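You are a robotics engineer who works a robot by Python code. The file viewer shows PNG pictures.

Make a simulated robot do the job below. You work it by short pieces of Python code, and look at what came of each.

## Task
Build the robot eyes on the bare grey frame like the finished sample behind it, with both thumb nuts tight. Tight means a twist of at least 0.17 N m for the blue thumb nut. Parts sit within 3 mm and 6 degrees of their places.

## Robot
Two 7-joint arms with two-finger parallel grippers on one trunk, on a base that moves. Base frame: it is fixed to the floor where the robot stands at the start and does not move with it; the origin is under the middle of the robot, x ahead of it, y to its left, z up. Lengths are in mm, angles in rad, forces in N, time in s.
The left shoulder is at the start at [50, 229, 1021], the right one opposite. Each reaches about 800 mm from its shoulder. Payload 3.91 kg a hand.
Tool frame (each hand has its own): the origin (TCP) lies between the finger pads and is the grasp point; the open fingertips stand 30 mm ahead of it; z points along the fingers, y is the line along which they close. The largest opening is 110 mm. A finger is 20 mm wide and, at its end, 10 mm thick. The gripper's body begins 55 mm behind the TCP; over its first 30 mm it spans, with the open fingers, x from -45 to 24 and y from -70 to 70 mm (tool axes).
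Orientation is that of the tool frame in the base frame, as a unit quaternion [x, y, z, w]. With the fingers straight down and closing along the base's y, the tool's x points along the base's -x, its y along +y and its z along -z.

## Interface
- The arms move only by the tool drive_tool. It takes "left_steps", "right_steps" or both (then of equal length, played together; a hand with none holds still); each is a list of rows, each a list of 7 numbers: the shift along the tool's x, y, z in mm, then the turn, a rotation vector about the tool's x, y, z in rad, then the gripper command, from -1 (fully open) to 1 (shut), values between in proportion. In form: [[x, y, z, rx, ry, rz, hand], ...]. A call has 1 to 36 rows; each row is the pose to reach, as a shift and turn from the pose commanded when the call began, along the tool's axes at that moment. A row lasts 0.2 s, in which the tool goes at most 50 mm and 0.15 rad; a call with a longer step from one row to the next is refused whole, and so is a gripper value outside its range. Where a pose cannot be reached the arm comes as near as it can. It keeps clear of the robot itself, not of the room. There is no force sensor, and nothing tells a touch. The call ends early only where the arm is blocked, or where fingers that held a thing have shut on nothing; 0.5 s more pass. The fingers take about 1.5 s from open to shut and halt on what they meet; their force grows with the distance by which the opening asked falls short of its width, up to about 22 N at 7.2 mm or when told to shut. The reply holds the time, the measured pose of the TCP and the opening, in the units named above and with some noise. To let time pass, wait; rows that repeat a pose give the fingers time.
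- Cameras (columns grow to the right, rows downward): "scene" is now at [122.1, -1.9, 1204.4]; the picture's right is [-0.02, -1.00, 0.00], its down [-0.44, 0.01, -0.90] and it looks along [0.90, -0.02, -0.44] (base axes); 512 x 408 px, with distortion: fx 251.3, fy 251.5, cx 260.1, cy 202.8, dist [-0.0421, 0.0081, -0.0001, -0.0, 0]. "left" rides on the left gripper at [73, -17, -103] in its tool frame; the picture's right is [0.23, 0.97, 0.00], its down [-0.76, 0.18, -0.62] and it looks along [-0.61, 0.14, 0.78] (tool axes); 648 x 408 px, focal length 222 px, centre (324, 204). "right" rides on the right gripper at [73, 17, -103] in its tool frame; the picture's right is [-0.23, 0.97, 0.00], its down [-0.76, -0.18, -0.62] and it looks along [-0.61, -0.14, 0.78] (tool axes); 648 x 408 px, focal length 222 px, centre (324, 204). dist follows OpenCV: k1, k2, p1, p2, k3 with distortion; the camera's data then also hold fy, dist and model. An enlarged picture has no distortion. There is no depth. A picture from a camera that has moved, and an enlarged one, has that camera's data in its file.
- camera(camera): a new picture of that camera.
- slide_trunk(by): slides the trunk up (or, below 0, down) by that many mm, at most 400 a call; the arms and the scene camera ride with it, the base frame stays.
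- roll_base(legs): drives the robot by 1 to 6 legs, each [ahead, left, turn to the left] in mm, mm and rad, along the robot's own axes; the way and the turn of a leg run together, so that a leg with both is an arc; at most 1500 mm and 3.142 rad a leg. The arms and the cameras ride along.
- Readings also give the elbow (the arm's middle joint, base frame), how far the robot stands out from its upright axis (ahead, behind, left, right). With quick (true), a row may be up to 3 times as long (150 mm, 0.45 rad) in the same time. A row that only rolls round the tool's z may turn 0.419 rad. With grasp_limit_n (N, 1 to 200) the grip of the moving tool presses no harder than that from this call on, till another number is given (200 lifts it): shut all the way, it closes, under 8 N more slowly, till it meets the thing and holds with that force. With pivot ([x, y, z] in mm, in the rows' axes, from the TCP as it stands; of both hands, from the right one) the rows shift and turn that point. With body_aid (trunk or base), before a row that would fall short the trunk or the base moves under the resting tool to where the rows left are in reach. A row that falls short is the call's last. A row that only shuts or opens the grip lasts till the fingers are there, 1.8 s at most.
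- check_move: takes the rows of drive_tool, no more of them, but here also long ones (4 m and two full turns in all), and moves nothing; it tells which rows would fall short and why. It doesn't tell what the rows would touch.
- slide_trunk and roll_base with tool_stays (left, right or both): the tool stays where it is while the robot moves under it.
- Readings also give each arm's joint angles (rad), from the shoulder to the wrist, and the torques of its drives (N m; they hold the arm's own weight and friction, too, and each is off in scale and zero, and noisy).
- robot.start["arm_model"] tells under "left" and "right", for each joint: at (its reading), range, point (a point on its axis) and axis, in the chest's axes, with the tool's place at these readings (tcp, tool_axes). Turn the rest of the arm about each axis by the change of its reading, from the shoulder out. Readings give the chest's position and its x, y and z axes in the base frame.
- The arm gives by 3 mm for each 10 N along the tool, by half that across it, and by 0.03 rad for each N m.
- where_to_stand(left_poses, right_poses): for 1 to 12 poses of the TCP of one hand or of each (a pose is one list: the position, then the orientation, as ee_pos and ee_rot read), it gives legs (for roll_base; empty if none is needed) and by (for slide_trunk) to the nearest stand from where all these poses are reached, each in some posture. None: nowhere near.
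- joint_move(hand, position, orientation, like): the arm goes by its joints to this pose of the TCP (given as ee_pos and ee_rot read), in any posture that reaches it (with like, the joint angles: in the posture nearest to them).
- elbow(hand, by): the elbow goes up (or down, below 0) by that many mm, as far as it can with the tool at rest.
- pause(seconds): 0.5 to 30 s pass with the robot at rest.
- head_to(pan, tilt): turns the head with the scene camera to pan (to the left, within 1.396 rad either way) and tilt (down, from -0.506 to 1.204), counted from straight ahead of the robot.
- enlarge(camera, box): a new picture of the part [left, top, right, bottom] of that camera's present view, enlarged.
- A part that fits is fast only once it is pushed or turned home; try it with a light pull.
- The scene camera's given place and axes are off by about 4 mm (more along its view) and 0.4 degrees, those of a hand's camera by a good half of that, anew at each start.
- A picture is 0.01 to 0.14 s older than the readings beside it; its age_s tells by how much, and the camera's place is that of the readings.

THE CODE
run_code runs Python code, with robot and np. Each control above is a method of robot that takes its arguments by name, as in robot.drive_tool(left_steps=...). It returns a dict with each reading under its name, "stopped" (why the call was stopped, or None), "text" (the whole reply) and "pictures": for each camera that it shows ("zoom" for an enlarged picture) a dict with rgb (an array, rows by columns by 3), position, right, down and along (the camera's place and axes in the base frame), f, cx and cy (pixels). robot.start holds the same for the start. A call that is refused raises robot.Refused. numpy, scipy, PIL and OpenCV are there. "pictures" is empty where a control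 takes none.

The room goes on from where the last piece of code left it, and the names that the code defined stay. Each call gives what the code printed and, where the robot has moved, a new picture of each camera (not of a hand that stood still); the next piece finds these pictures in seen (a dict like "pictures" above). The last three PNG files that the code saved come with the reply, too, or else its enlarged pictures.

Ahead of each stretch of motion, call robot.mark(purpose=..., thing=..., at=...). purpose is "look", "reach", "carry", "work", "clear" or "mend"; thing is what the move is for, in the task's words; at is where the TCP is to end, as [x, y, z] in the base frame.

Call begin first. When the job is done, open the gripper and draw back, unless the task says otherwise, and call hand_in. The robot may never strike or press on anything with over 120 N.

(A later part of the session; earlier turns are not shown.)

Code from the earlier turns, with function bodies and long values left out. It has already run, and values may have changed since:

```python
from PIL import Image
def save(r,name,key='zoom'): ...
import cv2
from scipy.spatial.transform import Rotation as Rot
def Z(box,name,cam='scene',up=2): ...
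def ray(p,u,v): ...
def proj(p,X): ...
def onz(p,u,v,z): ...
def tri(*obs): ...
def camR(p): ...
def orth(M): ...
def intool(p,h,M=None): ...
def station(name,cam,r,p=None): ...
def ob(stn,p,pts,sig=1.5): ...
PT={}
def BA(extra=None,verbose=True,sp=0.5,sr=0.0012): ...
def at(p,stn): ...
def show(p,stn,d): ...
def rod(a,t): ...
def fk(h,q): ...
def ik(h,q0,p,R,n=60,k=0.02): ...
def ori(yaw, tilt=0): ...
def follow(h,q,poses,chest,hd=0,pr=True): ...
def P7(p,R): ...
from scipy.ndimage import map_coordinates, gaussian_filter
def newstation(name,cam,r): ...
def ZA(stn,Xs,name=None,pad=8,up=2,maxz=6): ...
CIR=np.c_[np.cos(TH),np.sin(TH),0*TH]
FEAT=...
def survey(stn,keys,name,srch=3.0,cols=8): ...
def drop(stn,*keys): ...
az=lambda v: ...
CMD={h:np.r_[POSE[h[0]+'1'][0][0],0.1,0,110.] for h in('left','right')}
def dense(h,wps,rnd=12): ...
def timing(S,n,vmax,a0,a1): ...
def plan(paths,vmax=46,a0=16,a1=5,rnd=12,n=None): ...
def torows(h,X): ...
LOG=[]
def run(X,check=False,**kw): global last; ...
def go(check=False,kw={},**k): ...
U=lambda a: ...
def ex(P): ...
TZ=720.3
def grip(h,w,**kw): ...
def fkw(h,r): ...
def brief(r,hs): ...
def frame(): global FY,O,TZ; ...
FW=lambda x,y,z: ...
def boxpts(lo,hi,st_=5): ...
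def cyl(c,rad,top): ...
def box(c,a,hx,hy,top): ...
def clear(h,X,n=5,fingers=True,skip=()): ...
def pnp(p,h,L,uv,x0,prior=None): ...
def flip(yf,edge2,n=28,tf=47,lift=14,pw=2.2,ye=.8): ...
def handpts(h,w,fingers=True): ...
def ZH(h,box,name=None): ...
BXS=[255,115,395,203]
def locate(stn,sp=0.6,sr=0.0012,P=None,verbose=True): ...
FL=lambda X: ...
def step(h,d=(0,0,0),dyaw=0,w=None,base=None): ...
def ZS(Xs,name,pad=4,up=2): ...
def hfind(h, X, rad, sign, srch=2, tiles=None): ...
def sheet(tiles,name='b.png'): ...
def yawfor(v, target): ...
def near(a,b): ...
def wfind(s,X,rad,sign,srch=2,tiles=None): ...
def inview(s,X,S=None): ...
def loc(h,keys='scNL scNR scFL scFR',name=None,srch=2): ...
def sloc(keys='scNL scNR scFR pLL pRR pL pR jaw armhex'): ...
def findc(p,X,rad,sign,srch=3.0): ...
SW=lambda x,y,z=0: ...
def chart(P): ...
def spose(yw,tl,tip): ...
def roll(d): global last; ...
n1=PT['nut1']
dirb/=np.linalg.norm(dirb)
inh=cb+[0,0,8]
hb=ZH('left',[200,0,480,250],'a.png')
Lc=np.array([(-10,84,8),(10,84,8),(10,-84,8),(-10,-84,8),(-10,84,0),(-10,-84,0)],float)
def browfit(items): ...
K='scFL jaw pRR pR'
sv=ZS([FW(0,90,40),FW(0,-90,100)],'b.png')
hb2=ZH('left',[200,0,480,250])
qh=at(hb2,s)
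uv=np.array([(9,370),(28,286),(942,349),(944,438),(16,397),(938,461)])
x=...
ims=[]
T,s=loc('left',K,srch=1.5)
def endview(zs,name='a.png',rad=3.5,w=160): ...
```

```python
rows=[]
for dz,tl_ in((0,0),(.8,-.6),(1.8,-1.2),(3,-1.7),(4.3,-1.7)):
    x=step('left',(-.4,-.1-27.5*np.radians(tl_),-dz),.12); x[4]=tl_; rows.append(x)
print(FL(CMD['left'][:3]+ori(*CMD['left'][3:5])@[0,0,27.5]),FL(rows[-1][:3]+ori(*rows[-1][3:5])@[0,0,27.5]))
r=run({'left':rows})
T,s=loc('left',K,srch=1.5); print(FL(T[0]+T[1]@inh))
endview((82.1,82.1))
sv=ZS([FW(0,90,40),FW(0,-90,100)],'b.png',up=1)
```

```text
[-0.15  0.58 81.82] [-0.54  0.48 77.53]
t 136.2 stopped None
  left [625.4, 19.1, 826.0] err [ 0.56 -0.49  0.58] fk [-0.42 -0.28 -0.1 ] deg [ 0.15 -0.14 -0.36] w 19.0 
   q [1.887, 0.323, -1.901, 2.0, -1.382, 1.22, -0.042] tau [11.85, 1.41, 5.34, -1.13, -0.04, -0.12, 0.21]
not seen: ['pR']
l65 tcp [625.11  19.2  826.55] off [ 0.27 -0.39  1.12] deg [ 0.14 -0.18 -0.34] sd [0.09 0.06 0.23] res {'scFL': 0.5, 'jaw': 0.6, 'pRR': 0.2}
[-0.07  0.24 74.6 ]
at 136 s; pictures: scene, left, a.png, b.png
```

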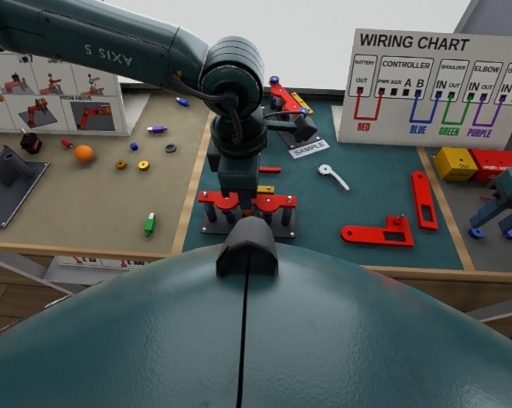

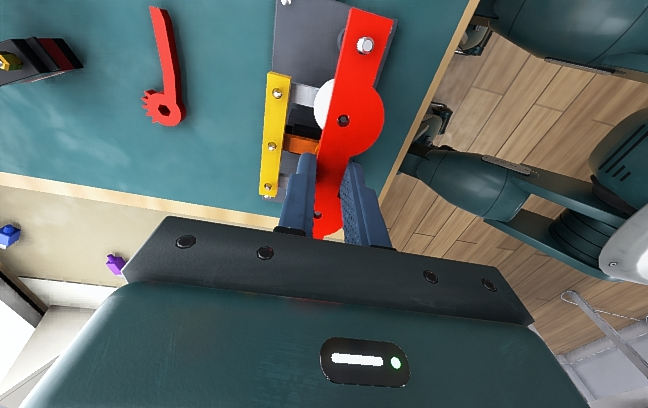

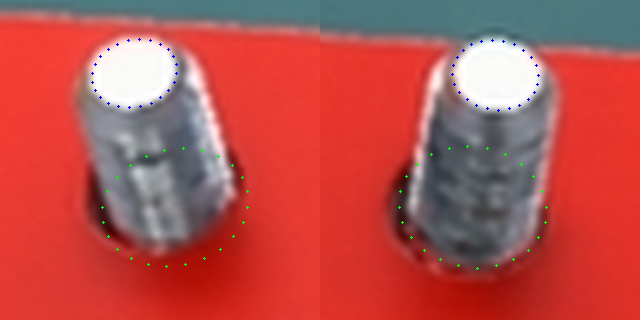

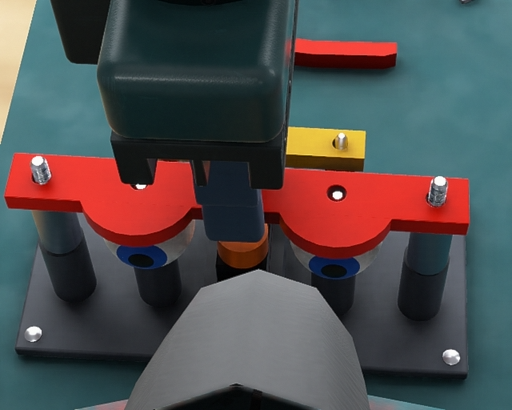

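```python
robot.mark(purpose='clear',thing='red brow',at=[640,360,900])
r=run({'left':[step('left',(0,0,-.3),w=30),step('left',(0,0,0),w=30)]})
c=CMD['left'].copy()
r=go(left=[[c[0],c[1],880,c[3],0,32],[640,360,900,c[3],0,60]],rnd=10)
sloc('pLL pRR jaw armhex sNR brass1 scNR scNL')
sv=ZS([FW(0,90,40),FW(0,-90,100)],'b.png'); endview((82.1,82.1))
print(proj(sv,np.array([FW(*(v+[0,0,74.1])) for v in Lc])))
```

```text
t 137.1 stopped None
  left [625.3, 19.1, 825.7] err [ 0.46 -0.49  0.28] fk [-0.43 -0.21 -0.6 ] deg [-0.    0.03  0.12] w 30.1 
   q [1.885, 0.325, -1.901, 2.0, -1.382, 1.218, -0.037] tau [12.47, 1.78, 5.31, -0.97, 0.01, 0.03, 0.15]
t 139.8 stopped None
  left [640.1, 359.8, 899.8] err [ 0.1 -0.2 -0.2] fk [-1.48  0.38 -1.27] deg [ 0.    0.   -0.12] w 59.2 
   q [2.149, 1.379, -1.97, 2.066, -1.398, 1.67, -0.962] tau [7.47, -4.6, 5.48, -1.11, -0.11, -0.02, 0.21]
[[ 11.02 398.73]
 [ 32.36 310.01]
 [939.51 355.56]
 [941.71 446.6 ]
 [ 19.86 423.3 ]
 [936.34 470.74]]
at 140 s; pictures: scene, left, b.png, a.png
```

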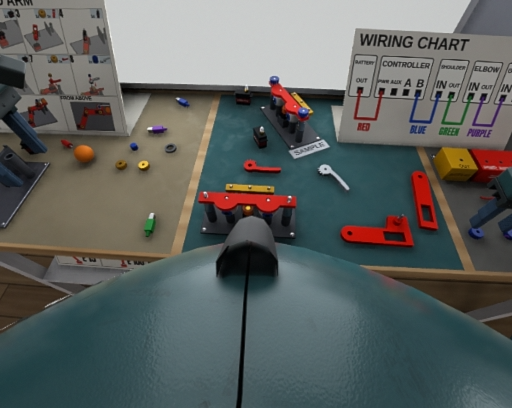

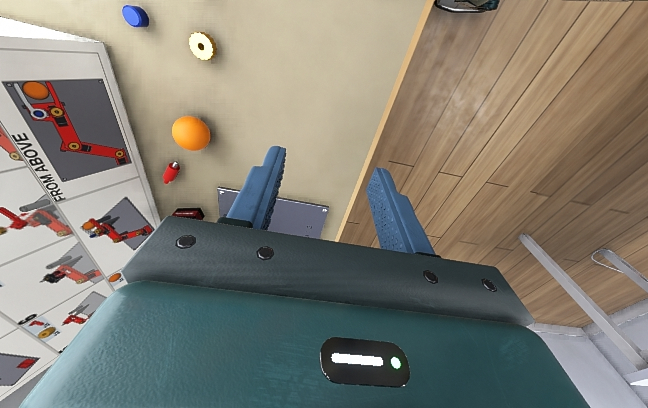

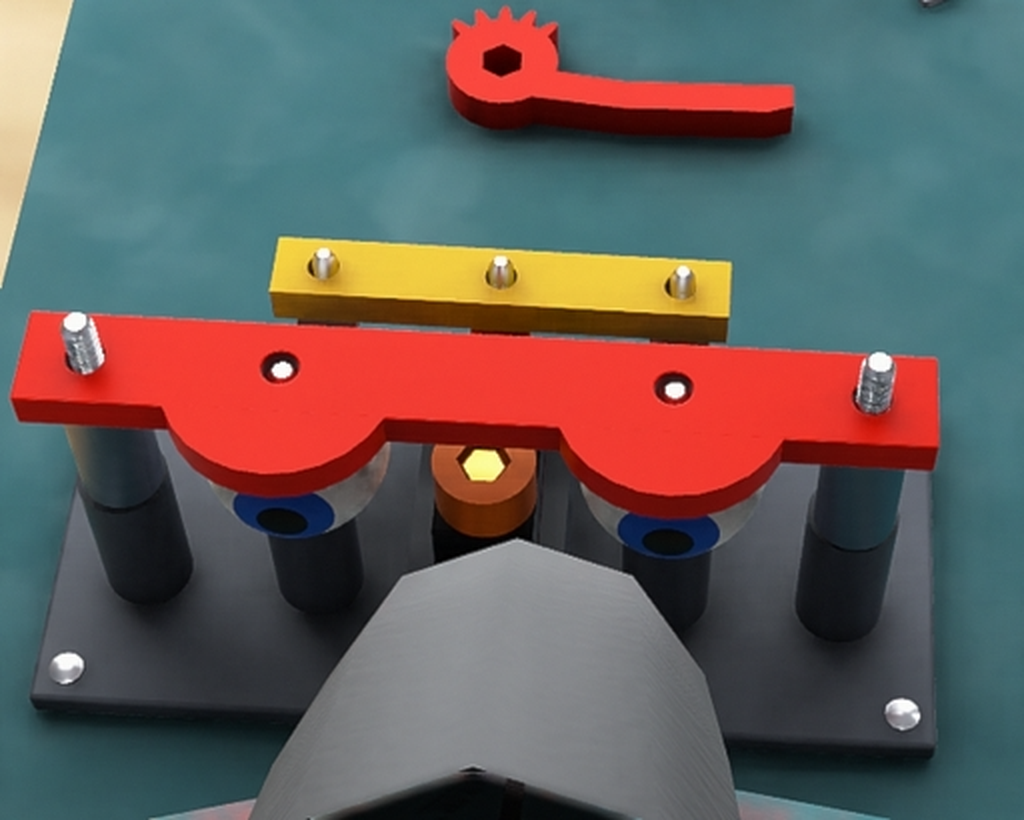

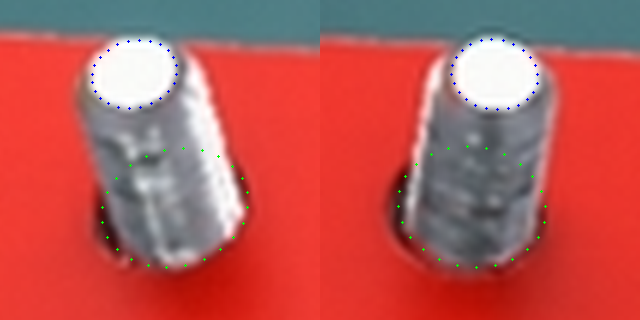

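```python
FEAT.update(nut1=(3.3,-1),nut2=(3.3,-1),brass3=(3.3,-1))
T,s=loc('right','nut1 nut2'); off=T[0]-CMD['right'][:3]
t=np.r_[n1[:2],TZ+31.8]-off-np.r_[(T[1]@[0,0,26])[:2],0]
robot.mark(purpose='reach',thing='blue thumb nut',at=[float(v) for v in t])
r=go(right=[[*t,-8,0,38]],a1=3)
T,s=loc('right','nut1 nut2'); v=T[1].T@(PT['nut1']-T[0]); print(v)
if np.linalg.norm(v[:2])<2:
    r=grip('right',0)
    hole=hfind('right',[v[0],0,v[2]],3.3,-1,2.5); print(hole)
BXN=[268,140,376,208]
hn=ZH('right',BXN); Image.fromarray(hn['rgb']).save('a.png')
```

```text
r66 tcp [ 595.84 -428.33  785.96] off [-0.63  0.45  0.96] deg [-0.09  0.35 -0.26] sd [0.15 0.14 0.29] res {'nut1': 0.2, 'nut2': 0.2}
t 141.1 stopped None
  right [597.9, -429.0, 752.9] err [0.64 0.19 1.66] fk [-0.84  0.18 -0.74] deg [-0.1   0.24 -0.02] w 39.6 
   q [1.569, 1.627, -1.843, 2.066, -1.703, 1.335, -2.545] tau [4.55, -0.87, 5.93, 1.08, 0.02, -0.04, -0.01]
r67 tcp [ 597.3  -428.49  752.16] off [0.05 0.7  0.92] deg [-0.1   0.24 -0.02] sd [0.14 0.12 0.24] res {'nut1': 0.3, 'nut2': 0.1}
[ 0.7  -0.36 20.7 ]
t 141.8 stopped None
  right [597.9, -429.0, 752.8] err [0.64 0.19 1.56] fk [-0.84  0.18 -0.74] deg [-0.09  0.35 -0.02] w 22.6 
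   q [1.569, 1.627, -1.843, 2.066, -1.703, 1.335, -2.545] tau [5.01, -0.68, 5.91, 1.4, 0.11, 0.04, -0.04]
[ 0.34 -0.02 20.7 ]
at 142 s; pictures: scene, right, a.png
```

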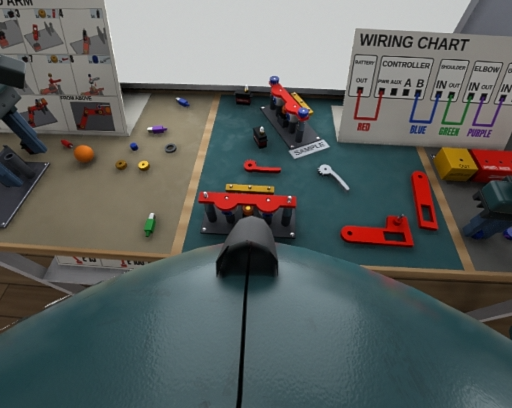

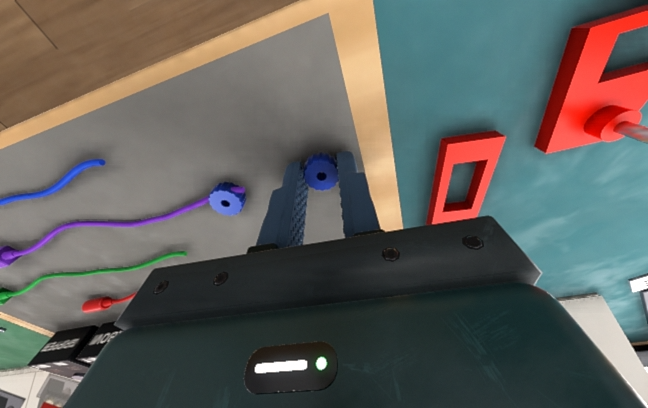

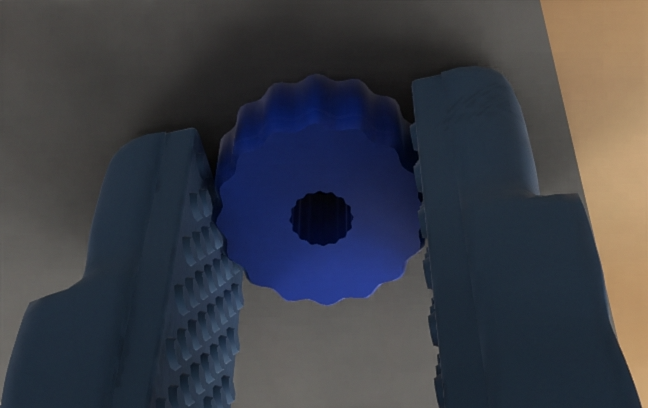

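```python
inh=hole+[0,0,11.05]; yw=66; t=FW(0,-72,96.5)-ori(yw)@inh; c=CMD['right']
path=[[c[0],c[1],800,c[3],0,0],[t[0]-5,t[1]-60,866,yw-10,0,0],[t[0],t[1],864,yw,0,0],[*t,yw,0,0]]
X=plan({'right':path},rnd=7,vmax=38,a0=8,a1=3); chk=robot.check_move(right_steps=torows('right',X['right']))['text']; print(chk)
if chk.startswith('every'):
    robot.mark(purpose='carry',thing='blue thumb nut',at=[float(t[0]),float(t[1]),float(t[2]-5)])
    r=run(X); print(r.get("right joints allow a turn about the tool's z of"))
    K='scNR scFR scNL pR pL pLL mR mM jaw armhex'
    T,s=loc('right',K,srch=1.5); print(FL(T[0]+T[1]@inh),hfind('right',hole,3.3,-1,2.5)-hole)
hn=ZH('right',BXS); Image.fromarray(hn['rgb']).save('a.png')
```

```text
every row is in reach
t 145.8 stopped None
  right [622.0, -52.4, 849.1] err [1.   0.89 0.46] fk [-0.32  1.    0.24] deg [-0.09  0.35 -0.08] w 22.5 
   q [1.758, 0.471, -1.696, 2.073, -1.438, 1.456, -2.707] tau [11.62, -0.53, 5.89, 0.26, 0.03, 0.01, -0.01]
[6.283, -0.175]
not seen: ['pR', 'pL', 'pLL', 'mR', 'jaw']
r68 tcp [621.63 -52.73 849.75] off [0.63 0.56 1.11] deg [-0.08  0.39 -0.14] sd [0.16 0.14 0.22] res {'scNR': 0.3, 'scFR': 0.9, 'scNL': 0.3, 'mM': 1.6}
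[  0.38 -71.46  97.61] [-0.09 -0.02  0.  ]
at 146 s; pictures: scene, right, a.png
```

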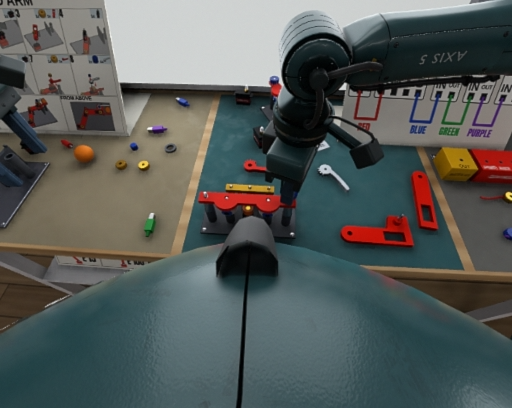

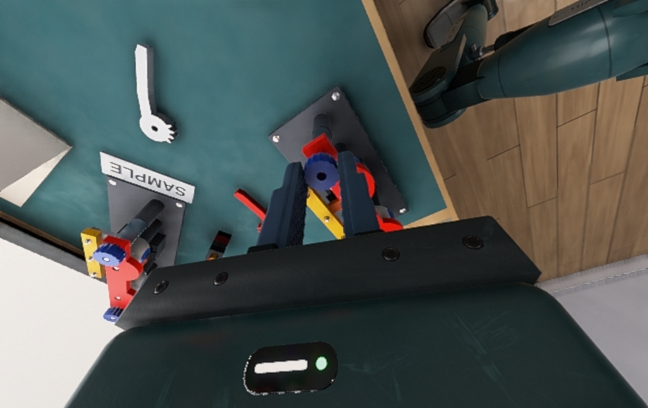

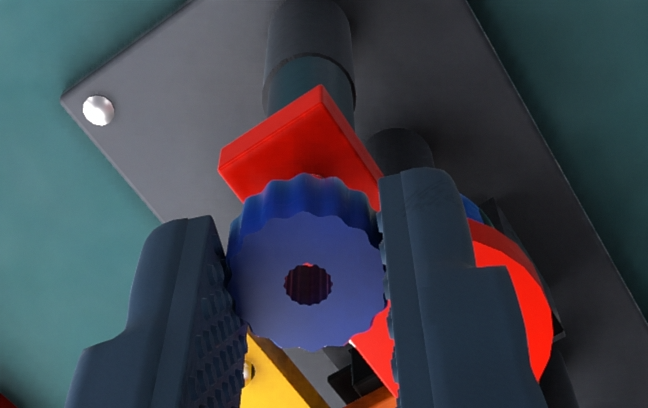

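```python
K='scNR scFR scNL scFL sNR'
def nutpos(K_=None):
    T,s=loc('right',K_ or K,srch=1.5); h2=hfind('right',hole,3.3,-1,2.5); b=FL(T[0]+T[1]@inh); print('   nut bottom',b,'in-hand change',h2-hole); return b
r=run({'right':[step('right',(-.4,-.55,-d)) for d in(2,4,6,7.6)]})
b=nutpos()
hn=ZH('right',BXN); Image.fromarray(hn['rgb']).save('a.png')
```

```text
t 146.9 stopped None
  right [620.6, -53.3, 840.2] err [ 0.04  0.51 -0.84] fk [-1.1   1.53 -0.3 ] deg [-0.09  0.35 -0.08] w 22.5 
   q [1.744, 0.469, -1.709, 2.077, -1.457, 1.445, -2.7] tau [11.51, -1.12, 5.78, 0.38, 0.21, -0.01, -0.05]
not seen: ['scFL']
r69 tcp [620.88 -52.78 841.93] off [0.32 1.03 0.89] deg [-0.04  0.33 -0.15] sd [0.12 0.14 0.2 ] res {'scNR': 0.3, 'scFR': 0.5, 'scNL': 0.7, 'sNR': 0.2}
   nut bottom [ -0.33 -71.54  89.79] in-hand change [-0.01 -0.01  0.  ]
at 147 s; pictures: scene, right, a.png
```

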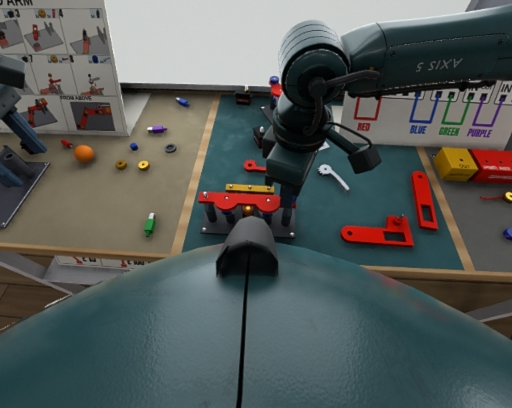

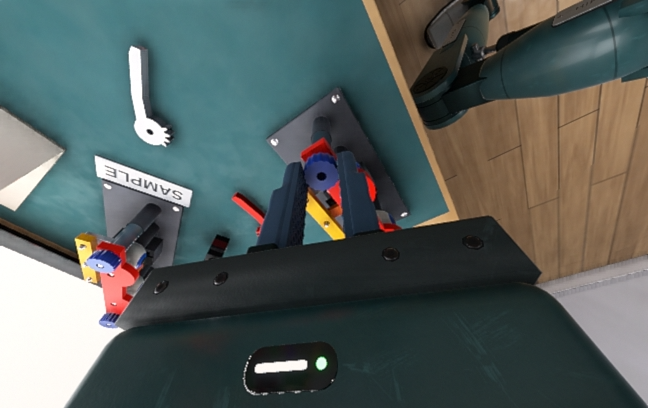

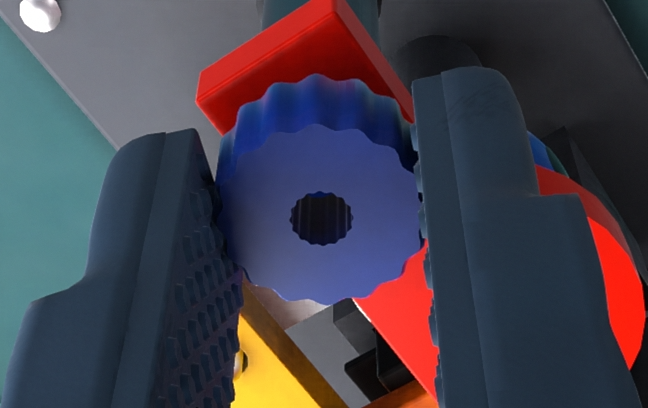

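```python
r=run({'right':[step('right',(.25,-.35,-d)) for d in(1.5,3)]})
b=nutpos()
if b[2]<87.3:
    r=run({'right':[step('right',(0,0,-d)) for d in(1,2)]})
    b=nutpos()
sheet([np.zeros((8,8,3),np.uint8)])
```

```text
t 147.8 stopped None
  right [621.2, -53.3, 838.3] err [0.41 0.88 0.26] fk [-0.96  0.5  -0.46] deg [ 0.    0.41 -0.08] w 22.5 
   q [1.738, 0.473, -1.714, 2.079, -1.466, 1.442, -2.702] tau [11.31, -0.4, 5.62, 0.09, 0.29, 0.26, -0.05]
not seen: ['scFL']
r70 tcp [621.21 -53.43 838.76] off [0.42 0.75 0.71] deg [ 0.    0.36 -0.11] sd [0.12 0.13 0.19] res {'scNR': 0.2, 'scFR': 0.7, 'scNL': 0.5, 'sNR': 0.7}
   nut bottom [  0.02 -72.13  86.61] in-hand change [-0.37  0.02  0.  ]
t 148.4 stopped None
  right [622.1, -52.9, 836.9] err [1.31 1.28 0.86] fk [-0.09  1.01  0.73] deg [-0.03  0.25 -0.08] w 22.4 
   q [1.737, 0.471, -1.716, 2.077, -1.471, 1.44, -2.702] tau [10.28, -0.12, 5.01, 0.19, 0.09, -0.02, -0.1]
not seen: ['scFL']
r71 tcp [621.25 -53.29 837.43] off [0.46 0.89 1.38] deg [-0.01  0.27 -0.15] sd [0.12 0.13 0.19] res {'scNR': 0.4, 'scFR': 0.5, 'scNL': 0.5, 'sNR': 0.1}
   nut bottom [  0.1  -72.    85.29] in-hand change [-0.36  0.01  0.  ]
at 148 s; pictures: scene, right, b.png
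```

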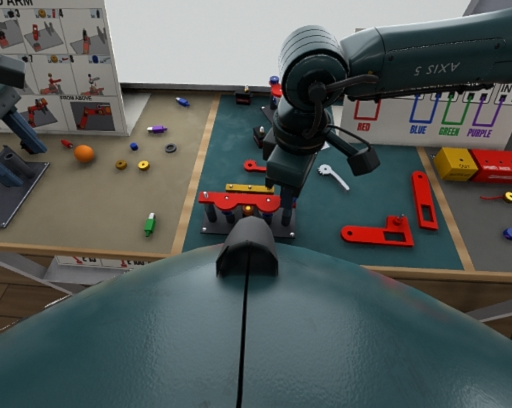

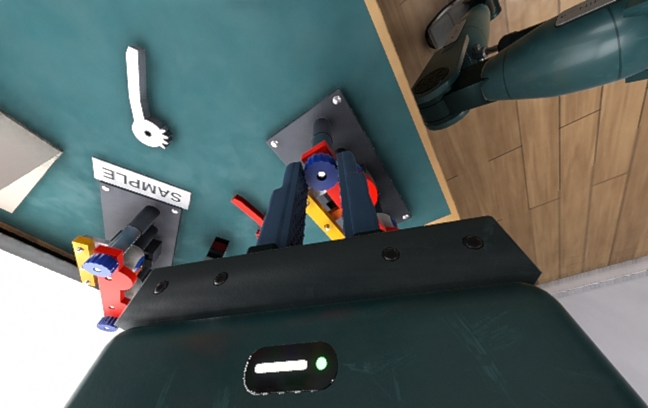

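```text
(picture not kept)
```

```python
def turn(deg,dz=0,rate=21,w=None,**kw):
    n=int(np.ceil(abs(deg)/rate))+1; wt=np.ones(n); wt[0]=wt[-1]=.5; f=np.cumsum(wt)/wt.sum()
    return run({'right':[step('right',(0,0,dz*a),deg*a,w) for a in f]},**kw)
robot.mark(purpose='work',thing='blue thumb nut',at=[float(v) for v in FW(0,-72,114)])
print(robot.check_move(right_steps=torows('right',[step('right',dyaw=-20*i) for i in range(1,17)]))['text'])
try: r=turn(-160,-.7,grasp_limit_n=15)
except robot.Refused as e:
    print('refused',e); r=turn(-160,0,grasp_limit_n=15)
K='scNR scFR scNL scFL sNR jaw armhex pLL mR mM'
b=nutpos()
hn=ZH('right',BXN); Image.fromarray(hn['rgb']).save('a.png')
```

```text
right hand would fall short: row 10, 11, 12, 13, 14, 15, 16 (row 10: joint 7 at its end (1 is at the shoulder); short by 0.0 mm and 2.478 rad; another posture of the arm reaches the last pose; with body_aid the robot looks for a place from which the rows are in reach)
t 150.6 stopped None
  right [621.9, -53.3, 836.4] err [1.11 0.88 1.06] fk [-0.71  0.39  2.01] deg [ 0.08 -0.08 -0.05] w 22.6 
   q [1.833, 0.457, -1.819, 2.084, -1.428, 1.342, 0.084] tau [11.49, -1.13, 4.77, 0.18, 0.22, -0.16, -0.02]
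not seen: ['scNR', 'mR']
r72 tcp [621.01 -53.77 837.24] off [0.22 0.41 1.9 ] deg [ 0.1  -0.06  0.61] sd [0.09 0.09 0.19] res {'scFR': 1.8, 'sNR': 1.2, 'armhex': 0.2, 'mM': 0.4}
   nut bottom [  0.15 -71.77  85.1 ] in-hand change [-0.44  0.02  0.  ]
at 151 s; pictures: scene, right, a.png
```

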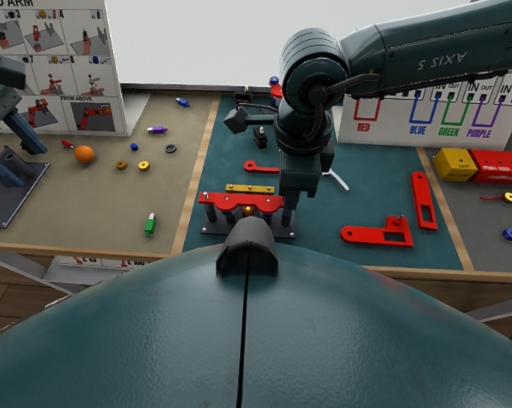

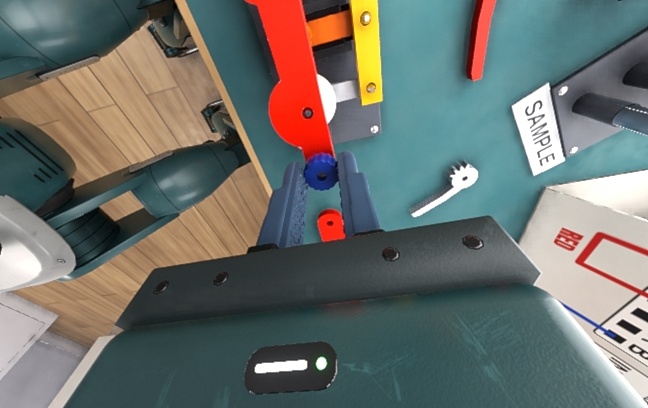

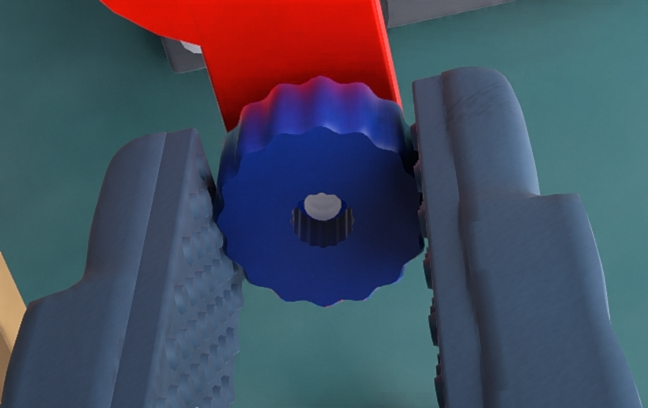

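```python
def depth(img=None):
    # nut top above pin top, from the hand camera: outer rim of the nut against the pin's flat
    p=ZH('right',BXN); c0=np.array([0.1,0,hole[2]]); uvh,rh,sh,E=findc(p,c0,3.3,-1,2.0)
    return p
r=turn(-155,-.5)
K='scNR scFR scNL scFL sNR jaw armhex pLL mM'
b=nutpos()
hn2=ZH('right',BXN); Image.fromarray(np.hstack([hn['im'][130:630,400:900],hn2['im'][130:630,400:900]])).save('a.png')
```

```text
t 152.7 stopped None
  right [621.4, -54.3, 836.4] err [ 0.61 -0.12  1.56] fk [ 0.29 -0.21  2.09] deg [ 0.06  0.09 -0.06] w 22.6 
   q [2.004, 0.403, -1.99, 2.08, -1.318, 1.18, 2.752] tau [11.06, -0.19, 4.46, -0.18, 0.11, -0.09, 0.02]
not seen: ['scNL', 'scFL', 'sNR', 'pLL', 'mM']
r73 tcp [620.89 -53.27 836.55] off [0.1  0.91 1.71] deg [0.1  0.07 0.44] sd [0.15 0.16 0.24] res {'scNR': 0.7, 'scFR': 0.0, 'jaw': 1.1}
   nut bottom [  0.11 -71.91  84.4 ] in-hand change [-0.55 -0.    0.  ]
at 153 s; pictures: scene, right, a.png
```

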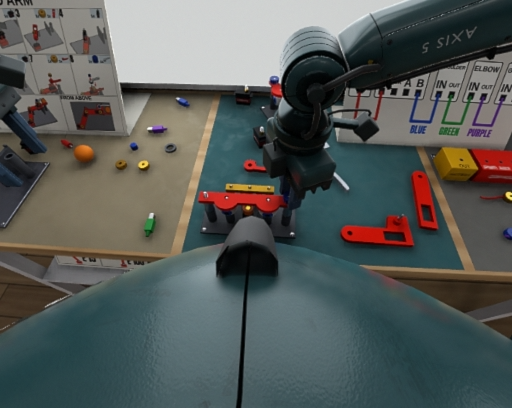

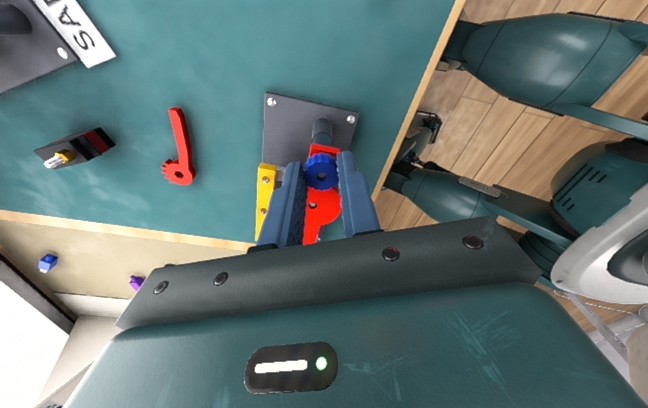

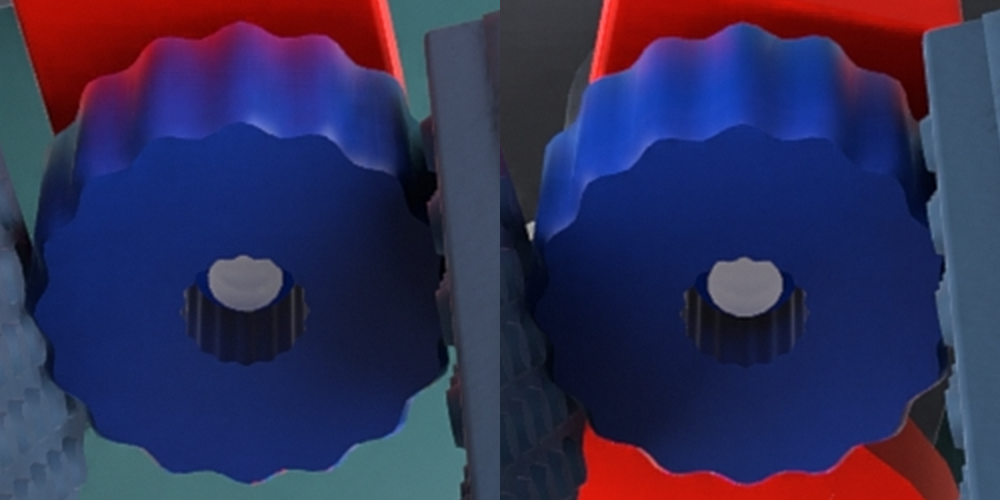

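```python
def torows(h,X):
    R0=ori(*CMD[h][3:5]); out=[]; prev=np.zeros(3)
    for x in X:
        x=np.array(x,float); rv=Rot.from_matrix(R0.T@ori(*x[3:5])).as_rotvec(); a=np.linalg.norm(rv)
        if a>1e-6:
            alt=rv*(1-2*np.pi/a)
            if np.linalg.norm(alt-prev)<np.linalg.norm(rv-prev): rv=alt
        prev=rv; out.append([round(float(v),4) for v in np.r_[R0.T@(x[:3]-CMD[h][:3]),rv,np.clip(1-x[5]/55,-1,1)]])
    return out
def rewind(deg=315,dz=.8,dxy=(0,0)):
    n=int(np.ceil(abs(deg)/23))+1; wt=np.ones(n); wt[0]=wt[-1]=.5; f=np.cumsum(wt)/wt.sum()
    rows=[step('right',w=33)]+[step('right',(dxy[0]*a,dxy[1]*a,dz*min(1,a*4)),deg*a,33) for a in f]
    rows.append(rows[-1].copy()); rows.append(rows[-1].copy()); rows[-1][5]=0
    chk=robot.check_move(right_steps=torows('right',rows))['text']
    if not chk.startswith('every'): print(chk); return None
    return run({'right':rows})
crop=lambda p: p['im'][130:630,400:900]
r=rewind()
if r:
    ha_=ZH('right',BXN)
    r=turn(-315,-1.1)
    b=nutpos('scNR scFR jaw')
    hb_=ZH('right',BXN); Image.fromarray(np.hstack([crop(ha_),crop(hb_)])).save('a.png')
```

```text
t 157.8 stopped None
  right [621.4, -54.8, 835.9] err [ 0.61 -0.62  0.26] fk [ 0.33  0.65 -0.41] deg [0.19 0.12 0.17] w 22.5 
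   q [1.726, 0.476, -1.712, 2.082, -1.482, 1.44, -2.705] tau [12.03, -0.16, 6.08, 0.29, 0.06, 0.09, -0.05]
t 161.5 stopped None
  right [621.2, -54.1, 835.0] err [0.41 0.08 0.46] fk [-0.49  0.14  0.23] deg [-0.06 -0.09 -0.13] w 22.5 
   q [1.986, 0.408, -1.976, 2.084, -1.337, 1.192, 2.763] tau [11.42, -0.6, 5.46, 0.67, 0.79, 0.0, 0.02]
r74 tcp [620.9  -53.57 835.21] off [0.11 0.61 0.67] deg [-0.04 -0.12 -0.08] sd [0.14 0.15 0.23] res {'scNR': 0.4, 'scFR': 0.4, 'jaw': 0.6}
   nut bottom [  0.24 -72.28  83.07] in-hand change [-1.04  0.05 -0.  ]
at 161 s; pictures: scene, a.png
```

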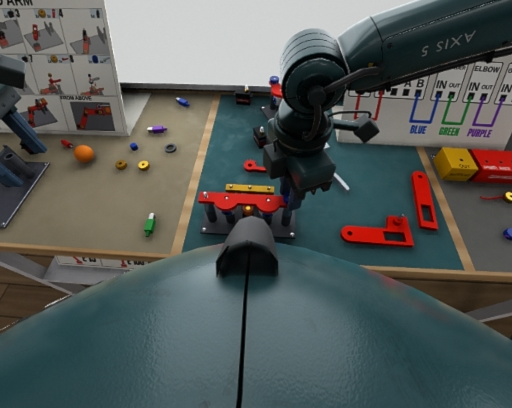

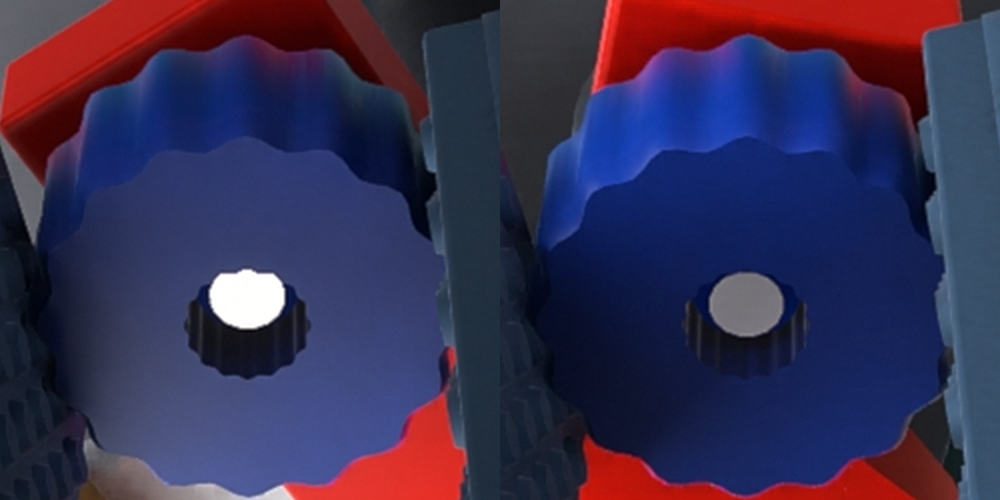

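```python
r=rewind(dz=.5,dxy=(0,.1))
if r:
    ha_=ZH('right',BXN)
    r=turn(-315,-.9)
    b=nutpos('scNR scFR jaw')
    hb_=ZH('right',BXN); Image.fromarray(np.hstack([crop(ha_),crop(hb_)])).save('a.png')
```

```text
t 166.6 stopped None
  right [620.9, -53.4, 835.9] err [0.1  0.68 0.86] fk [-0.94 -0.25  0.42] deg [0.   0.   0.17] w 22.6 
   q [1.74, 0.473, -1.724, 2.084, -1.477, 1.431, -2.702] tau [11.96, -0.15, 6.07, 0.28, 0.09, 0.06, -0.05]
t 170.3 stopped None
  right [620.3, -53.3, 835.6] err [-0.5   0.78  1.46] fk [ 0.07 -0.04  0.67] deg [-0.03  0.16 -0.06] w 22.6 
   q [1.984, 0.408, -1.977, 2.08, -1.335, 1.192, 2.758] tau [11.9, -0.57, 5.47, -0.53, 0.03, -0.06, 0.01]
r75 tcp [621.12 -53.67 835.04] off [0.32 0.41 0.9 ] deg [-0.03  0.12  0.02] sd [0.15 0.15 0.24] res {'scNR': 0.8, 'scFR': 0.3, 'jaw': 0.6}
   nut bottom [  0.33 -72.37  82.9 ] in-hand change [-0.83  0.05  0.  ]
at 170 s; pictures: scene, a.png
```

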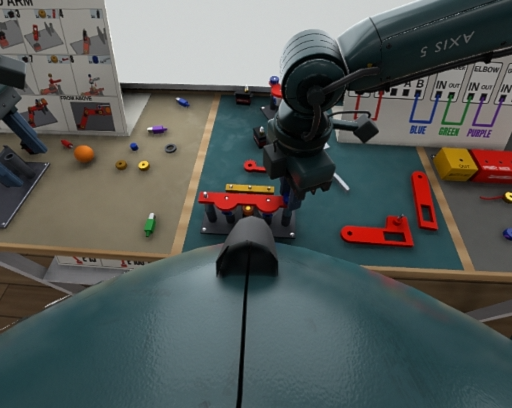

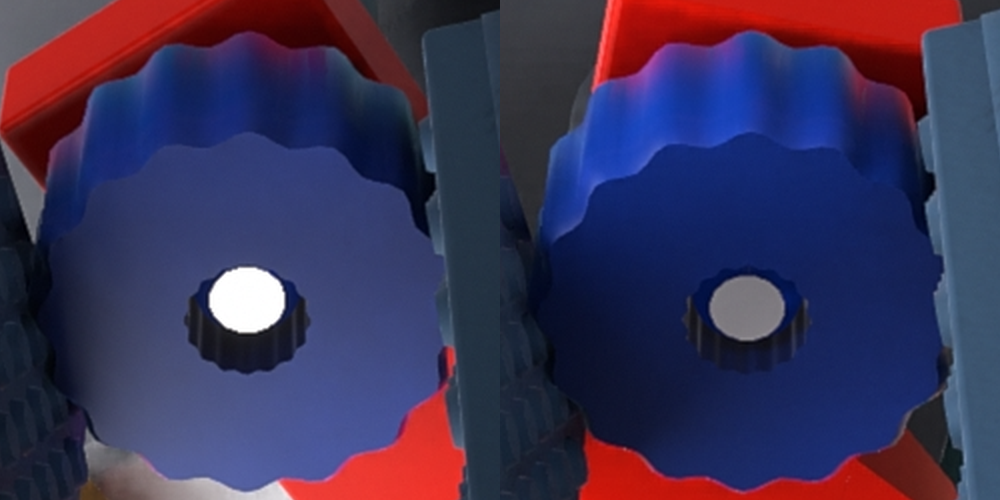

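```python
r=rewind(dz=.4)
ims=[crop(ZH('right',BXN))]; tot=0
for d in(150,55,55,55):
    r=turn(-d,-d/400); tot+=d; tau=r['right_joint torques'][6]
    if tau>.12: break
print(tot,tau)
ims.append(crop(ZH('right',BXN))); Image.fromarray(np.hstack(ims)).save('a.png')
```

```text
t 174.9 stopped None
  right [620.2, -53.1, 836.0] err [-0.6   0.98  1.46] fk [-0.51 -0.3   0.15] deg [0.1  0.06 0.17] w 22.6 
   q [1.737, 0.473, -1.723, 2.08, -1.475, 1.433, -2.704] tau [11.93, -0.58, 6.01, 0.18, 0.04, 0.11, 0.0]
t 177.2 stopped None
  right [620.2, -52.9, 835.5] err [-0.6   1.18  1.33] fk [-0.06  0.23  0.21] deg [ 0.15  0.17 -0.09] w 22.3 
   q [1.824, 0.457, -1.812, 2.08, -1.428, 1.349, -0.094] tau [11.56, -0.63, 5.99, -0.38, 0.11, 0.04, 0.01]
t 178.5 stopped None
  right [620.3, -53.0, 835.4] err [-0.5   1.08  1.37] fk [-0.53 -0.2  -0.04] deg [ 0.17  0.19 -0.04] w 22.2 
   q [1.861, 0.447, -1.854, 2.08, -1.408, 1.311, 0.862] tau [11.71, -0.51, 5.7, -0.6, 0.11, 0.17, 0.03]
t 179.8 stopped None
  right [620.3, -53.0, 835.2] err [-0.5   1.08  1.31] fk [-0.01  0.02  0.48] deg [ 0.01  0.11 -0.14] w 22.2 
   q [1.911, 0.433, -1.902, 2.08, -1.381, 1.265, 1.815] tau [12.12, -0.33, 5.5, -0.36, 0.06, 0.09, -0.01]
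t 180.9 stopped None
  right [620.2, -53.2, 834.9] err [-0.6   0.88  1.14] fk [-0.14 -0.37  0.45] deg [ 0.09 -0.06  0.1 ] w 22.2 
   q [1.972, 0.414, -1.965, 2.082, -1.344, 1.203, 2.758] tau [12.06, -0.61, 5.1, -0.37, 0.16, 0.0, -0.05]
315 -0.05
at 181 s; pictures: scene, a.png
```

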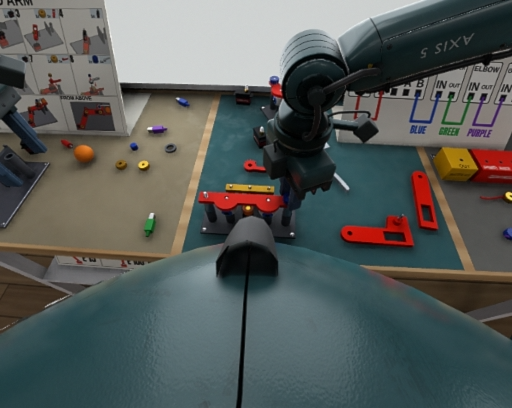

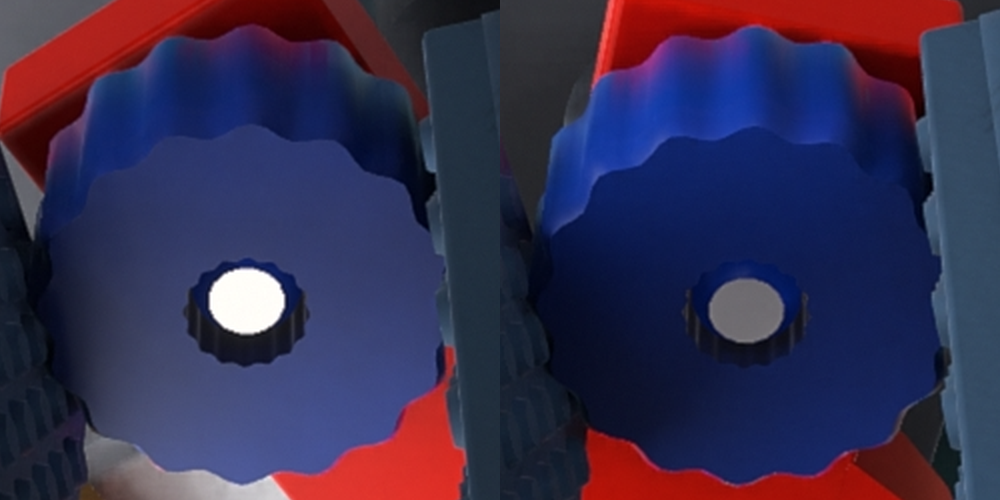

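```python
r=rewind(dz=0)
ims=[crop(ZH('right',BXN))]; tot=0
for d in(90,45,45,45,45,45):
    r=turn(-d,-d/700); tot+=d; tau=r['right_joint torques'][6]; ims.append(crop(ZH('right',BXN)))
    if tau>.12: break
print(tot,tau)
Image.fromarray(np.hstack(ims)).resize((250*len(ims),250)).save('a.png')
```

```text
t 185.5 stopped None
  right [620.2, -53.1, 835.2] err [-0.6   0.98  1.44] fk [ 0.11 -0.13  0.74] deg [ 0.13  0.22 -0.08] w 22.3 
   q [1.728, 0.475, -1.716, 2.08, -1.482, 1.436, -2.7] tau [11.82, -0.46, 5.94, 0.18, 0.06, 0.09, -0.03]
t 187.1 stopped None
  right [620.2, -53.0, 835.0] err [-0.6   1.08  1.37] fk [ 0.12  1.12 -0.64] deg [-0.09  0.14 -0.13] w 22.2 
   q [1.766, 0.464, -1.761, 2.08, -1.464, 1.4, -1.129] tau [12.07, -0.16, 5.96, 0.2, 0.13, -0.04, -0.05]
t 188.3 stopped None
  right [620.2, -53.0, 834.8] err [-0.6   1.08  1.24] fk [ 0.52 -0.27  0.92] deg [ 0.13  0.19 -0.06] w 22.2 
   q [1.801, 0.461, -1.791, 2.08, -1.443, 1.37, -0.351] tau [12.23, -0.52, 5.93, 0.03, 0.12, -0.03, -0.02]
t 189.5 stopped None
  right [620.2, -53.0, 834.7] err [-0.6   1.08  1.2 ] fk [ 0.71 -0.64  0.97] deg [0.25 0.03 0.33] w 22.2 
   q [1.838, 0.456, -1.827, 2.082, -1.424, 1.335, 0.422] tau [11.89, -0.37, 5.69, -0.01, 0.14, 0.0, 0.14]
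180 0.14
at 189 s; pictures: scene, right, a.png
```

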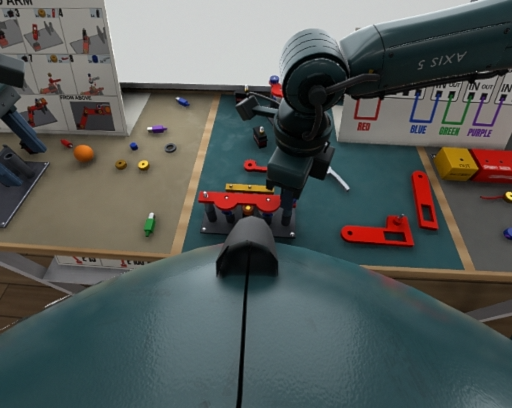

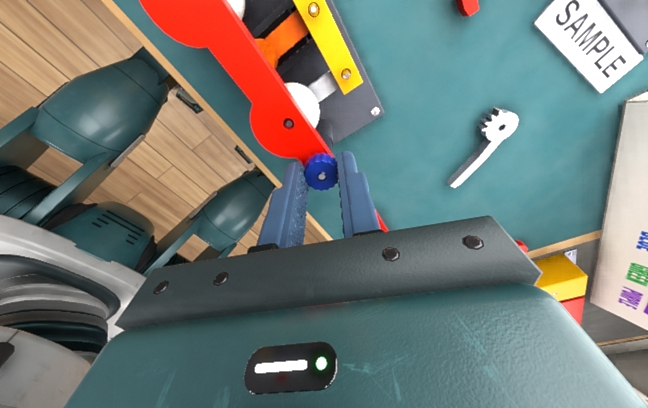

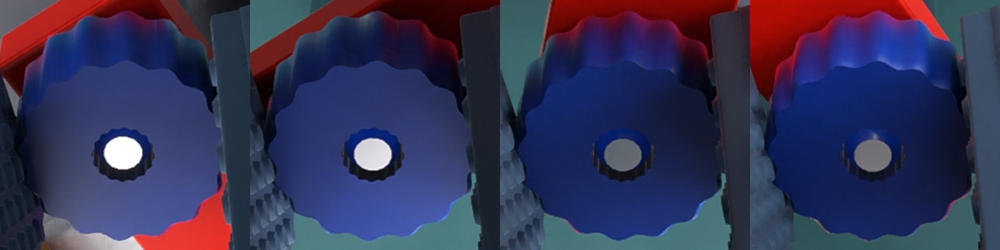

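```python
ims=[crop(ZH('right',BXN))]
r=turn(-16); ims.append(crop(ZH('right',BXN)))
Image.fromarray(np.hstack(ims)).resize((350*len(ims),350)).save('a.png')
print('zero',np.mean([l['right_joint torques'][6] for l in LOG[:-2]]),np.std([l['right_joint torques'][6] for l in LOG[:-2]]))
```

```text
t 190.5 stopped None
  right [620.2, -52.9, 834.7] err [-0.6   1.18  1.2 ] fk [1.05 0.47 1.43] deg [-0.21 -0.1   0.31] w 23.0 
   q [1.847, 0.449, -1.834, 2.08, -1.421, 1.33, 0.705] tau [11.69, 0.38, 5.82, 0.13, 0.1, 0.06, 0.03]
zero -0.03790697674418604 0.030004506602197608
at 191 s; pictures: scene, right, a.png
```

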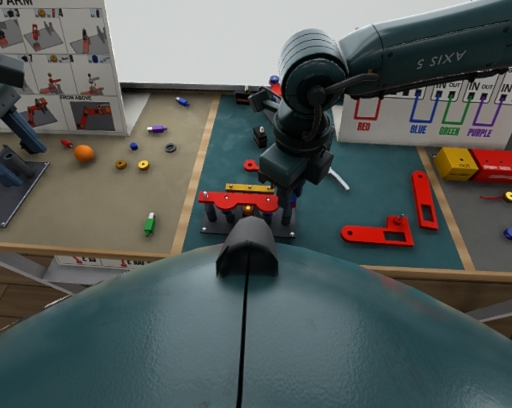

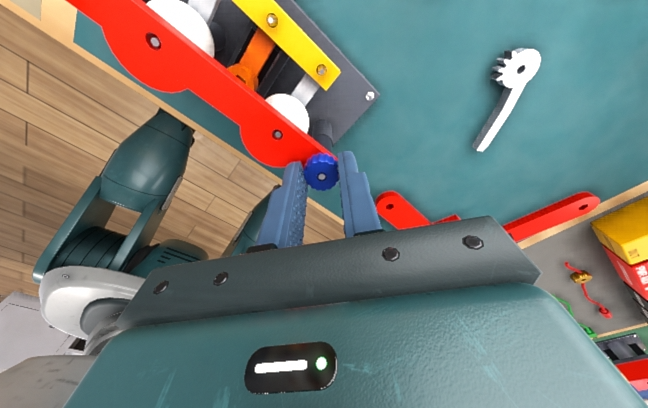

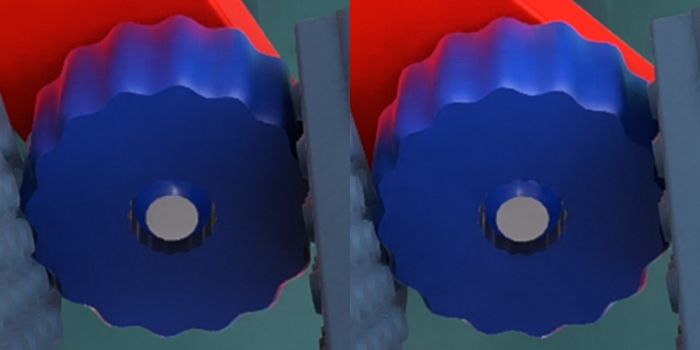

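```python
def flute(p,zt):
    # phase of the 16 flutes in the tool frame (deg, modulo 22.5)
    g=gaussian_filter(p['im'].astype(float).sum(2),1.5); c=findc(p,[0,0,zt],2.0,0,2.0)[0]; c=onz(p,*c,zt); best=[]
    th=np.radians(np.r_[np.arange(-55,55,.5),np.arange(130,230,.5)])
    for ph in np.arange(0,22.5,.25):
        sc_=0
        for r0 in(11.5,11.65,11.8):
            rr=r0+.3*np.cos(16*(th-np.radians(ph))); f=lambda d: map_coordinates(g,(proj(p,c+np.c_[(rr+d)*np.cos(th),(rr+d)*np.sin(th),0*th])-.5)[:,::-1].T,order=1)
            sc_+=np.sqrt(abs(f(.15)-f(-.15))).mean()
        best.append((sc_,ph))
    return max(best)[1]
p0=ZH('right',BXN); ims=[crop(p0)]; print('phase',flute(p0,21.2))
for i in range(3):
    rows=([step('right')] if i==0 else [])+[step('right',dyaw=-4.5),step('right',dyaw=-9)]
    r=run({'right':rows},**(dict(grasp_limit_n=200) if i==0 else {})); p0=ZH('right',BXN); ims.append(crop(p0)); print('phase',flute(p0,21.2))
    if r['right_joint torques'][6]>.22: break
Image.fromarray(np.hstack(ims)).resize((300*len(ims),300)).save('a.png')
```

```text
phase 15.75
t 191.5 stopped None
  right [620.3, -52.9, 834.7] err [-0.5   1.18  1.2 ] fk [ 0.97 -0.25  1.07] deg [0.   0.   0.33] w 23.1 
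   q [1.868, 0.445, -1.859, 2.08, -1.408, 1.307, 0.855] tau [11.77, 0.04, 5.91, -0.32, 0.26, 0.0, 0.16]
phase 10.5
t 192.3 stopped None
  right [620.2, -53.0, 834.7] err [-0.6   1.08  1.2 ] fk [ 0.37 -0.04  0.46] deg [ 0.03 -0.11  0.16] w 22.5 
   q [1.871, 0.443, -1.864, 2.08, -1.405, 1.302, 1.014] tau [12.46, -0.61, 5.5, -0.23, 0.14, 0.01, 0.06]
phase 21.0
t 193.0 stopped None
  right [620.1, -53.0, 834.6] err [-0.7   1.08  1.1 ] fk [ 0.41 -0.3   0.56] deg [ 0.11  0.02 -0.04] w 21.5 
   q [1.876, 0.443, -1.869, 2.08, -1.401, 1.297, 1.175] tau [12.17, -0.53, 5.47, -0.21, 0.1, 0.04, 0.05]
phase 12.5
at 193 s; pictures: scene, right, a.png
```

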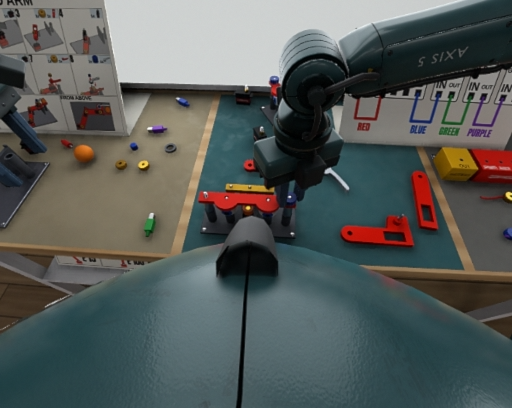

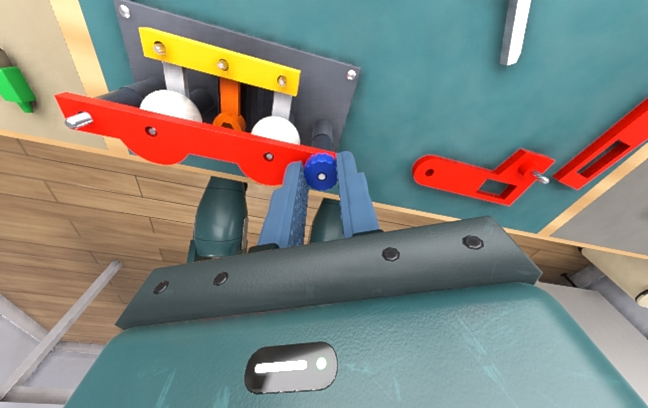

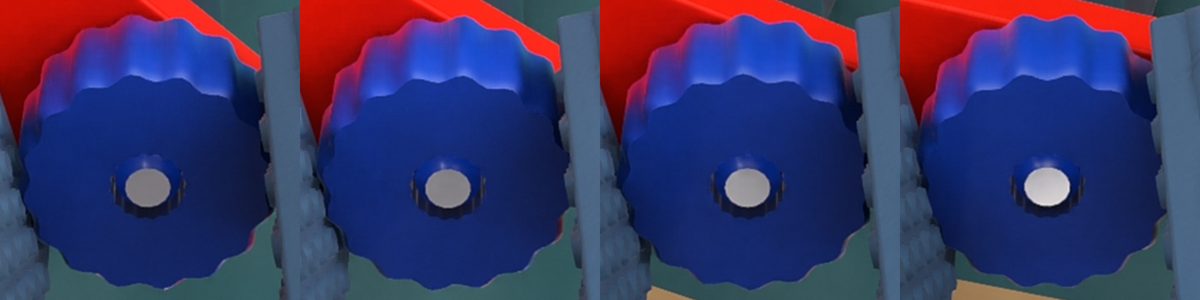

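```python
ims=[]
for i in range(2):
    r=run({'right':[step('right',dyaw=-2.5),step('right',dyaw=-5)]}); p0=ZH('right',BXN); ims.append(crop(p0)); print('phase',flute(p0,21.2))
    if r['right_joint torques'][6]>.24: break
Image.fromarray(np.hstack(ims)).resize((300*len(ims),300)).save('a.png')
```

```text
t 193.7 stopped None
  right [620.1, -53.1, 834.6] err [-0.7   0.98  1.1 ] fk [ 0.05 -0.23  1.03] deg [0.11 0.02 0.3 ] w 21.4 
   q [1.88, 0.442, -1.871, 2.082, -1.4, 1.295, 1.257] tau [12.06, -0.33, 5.67, -0.1, 0.22, -0.02, 0.25]
phase 11.75
at 194 s; pictures: scene, right, a.png
```

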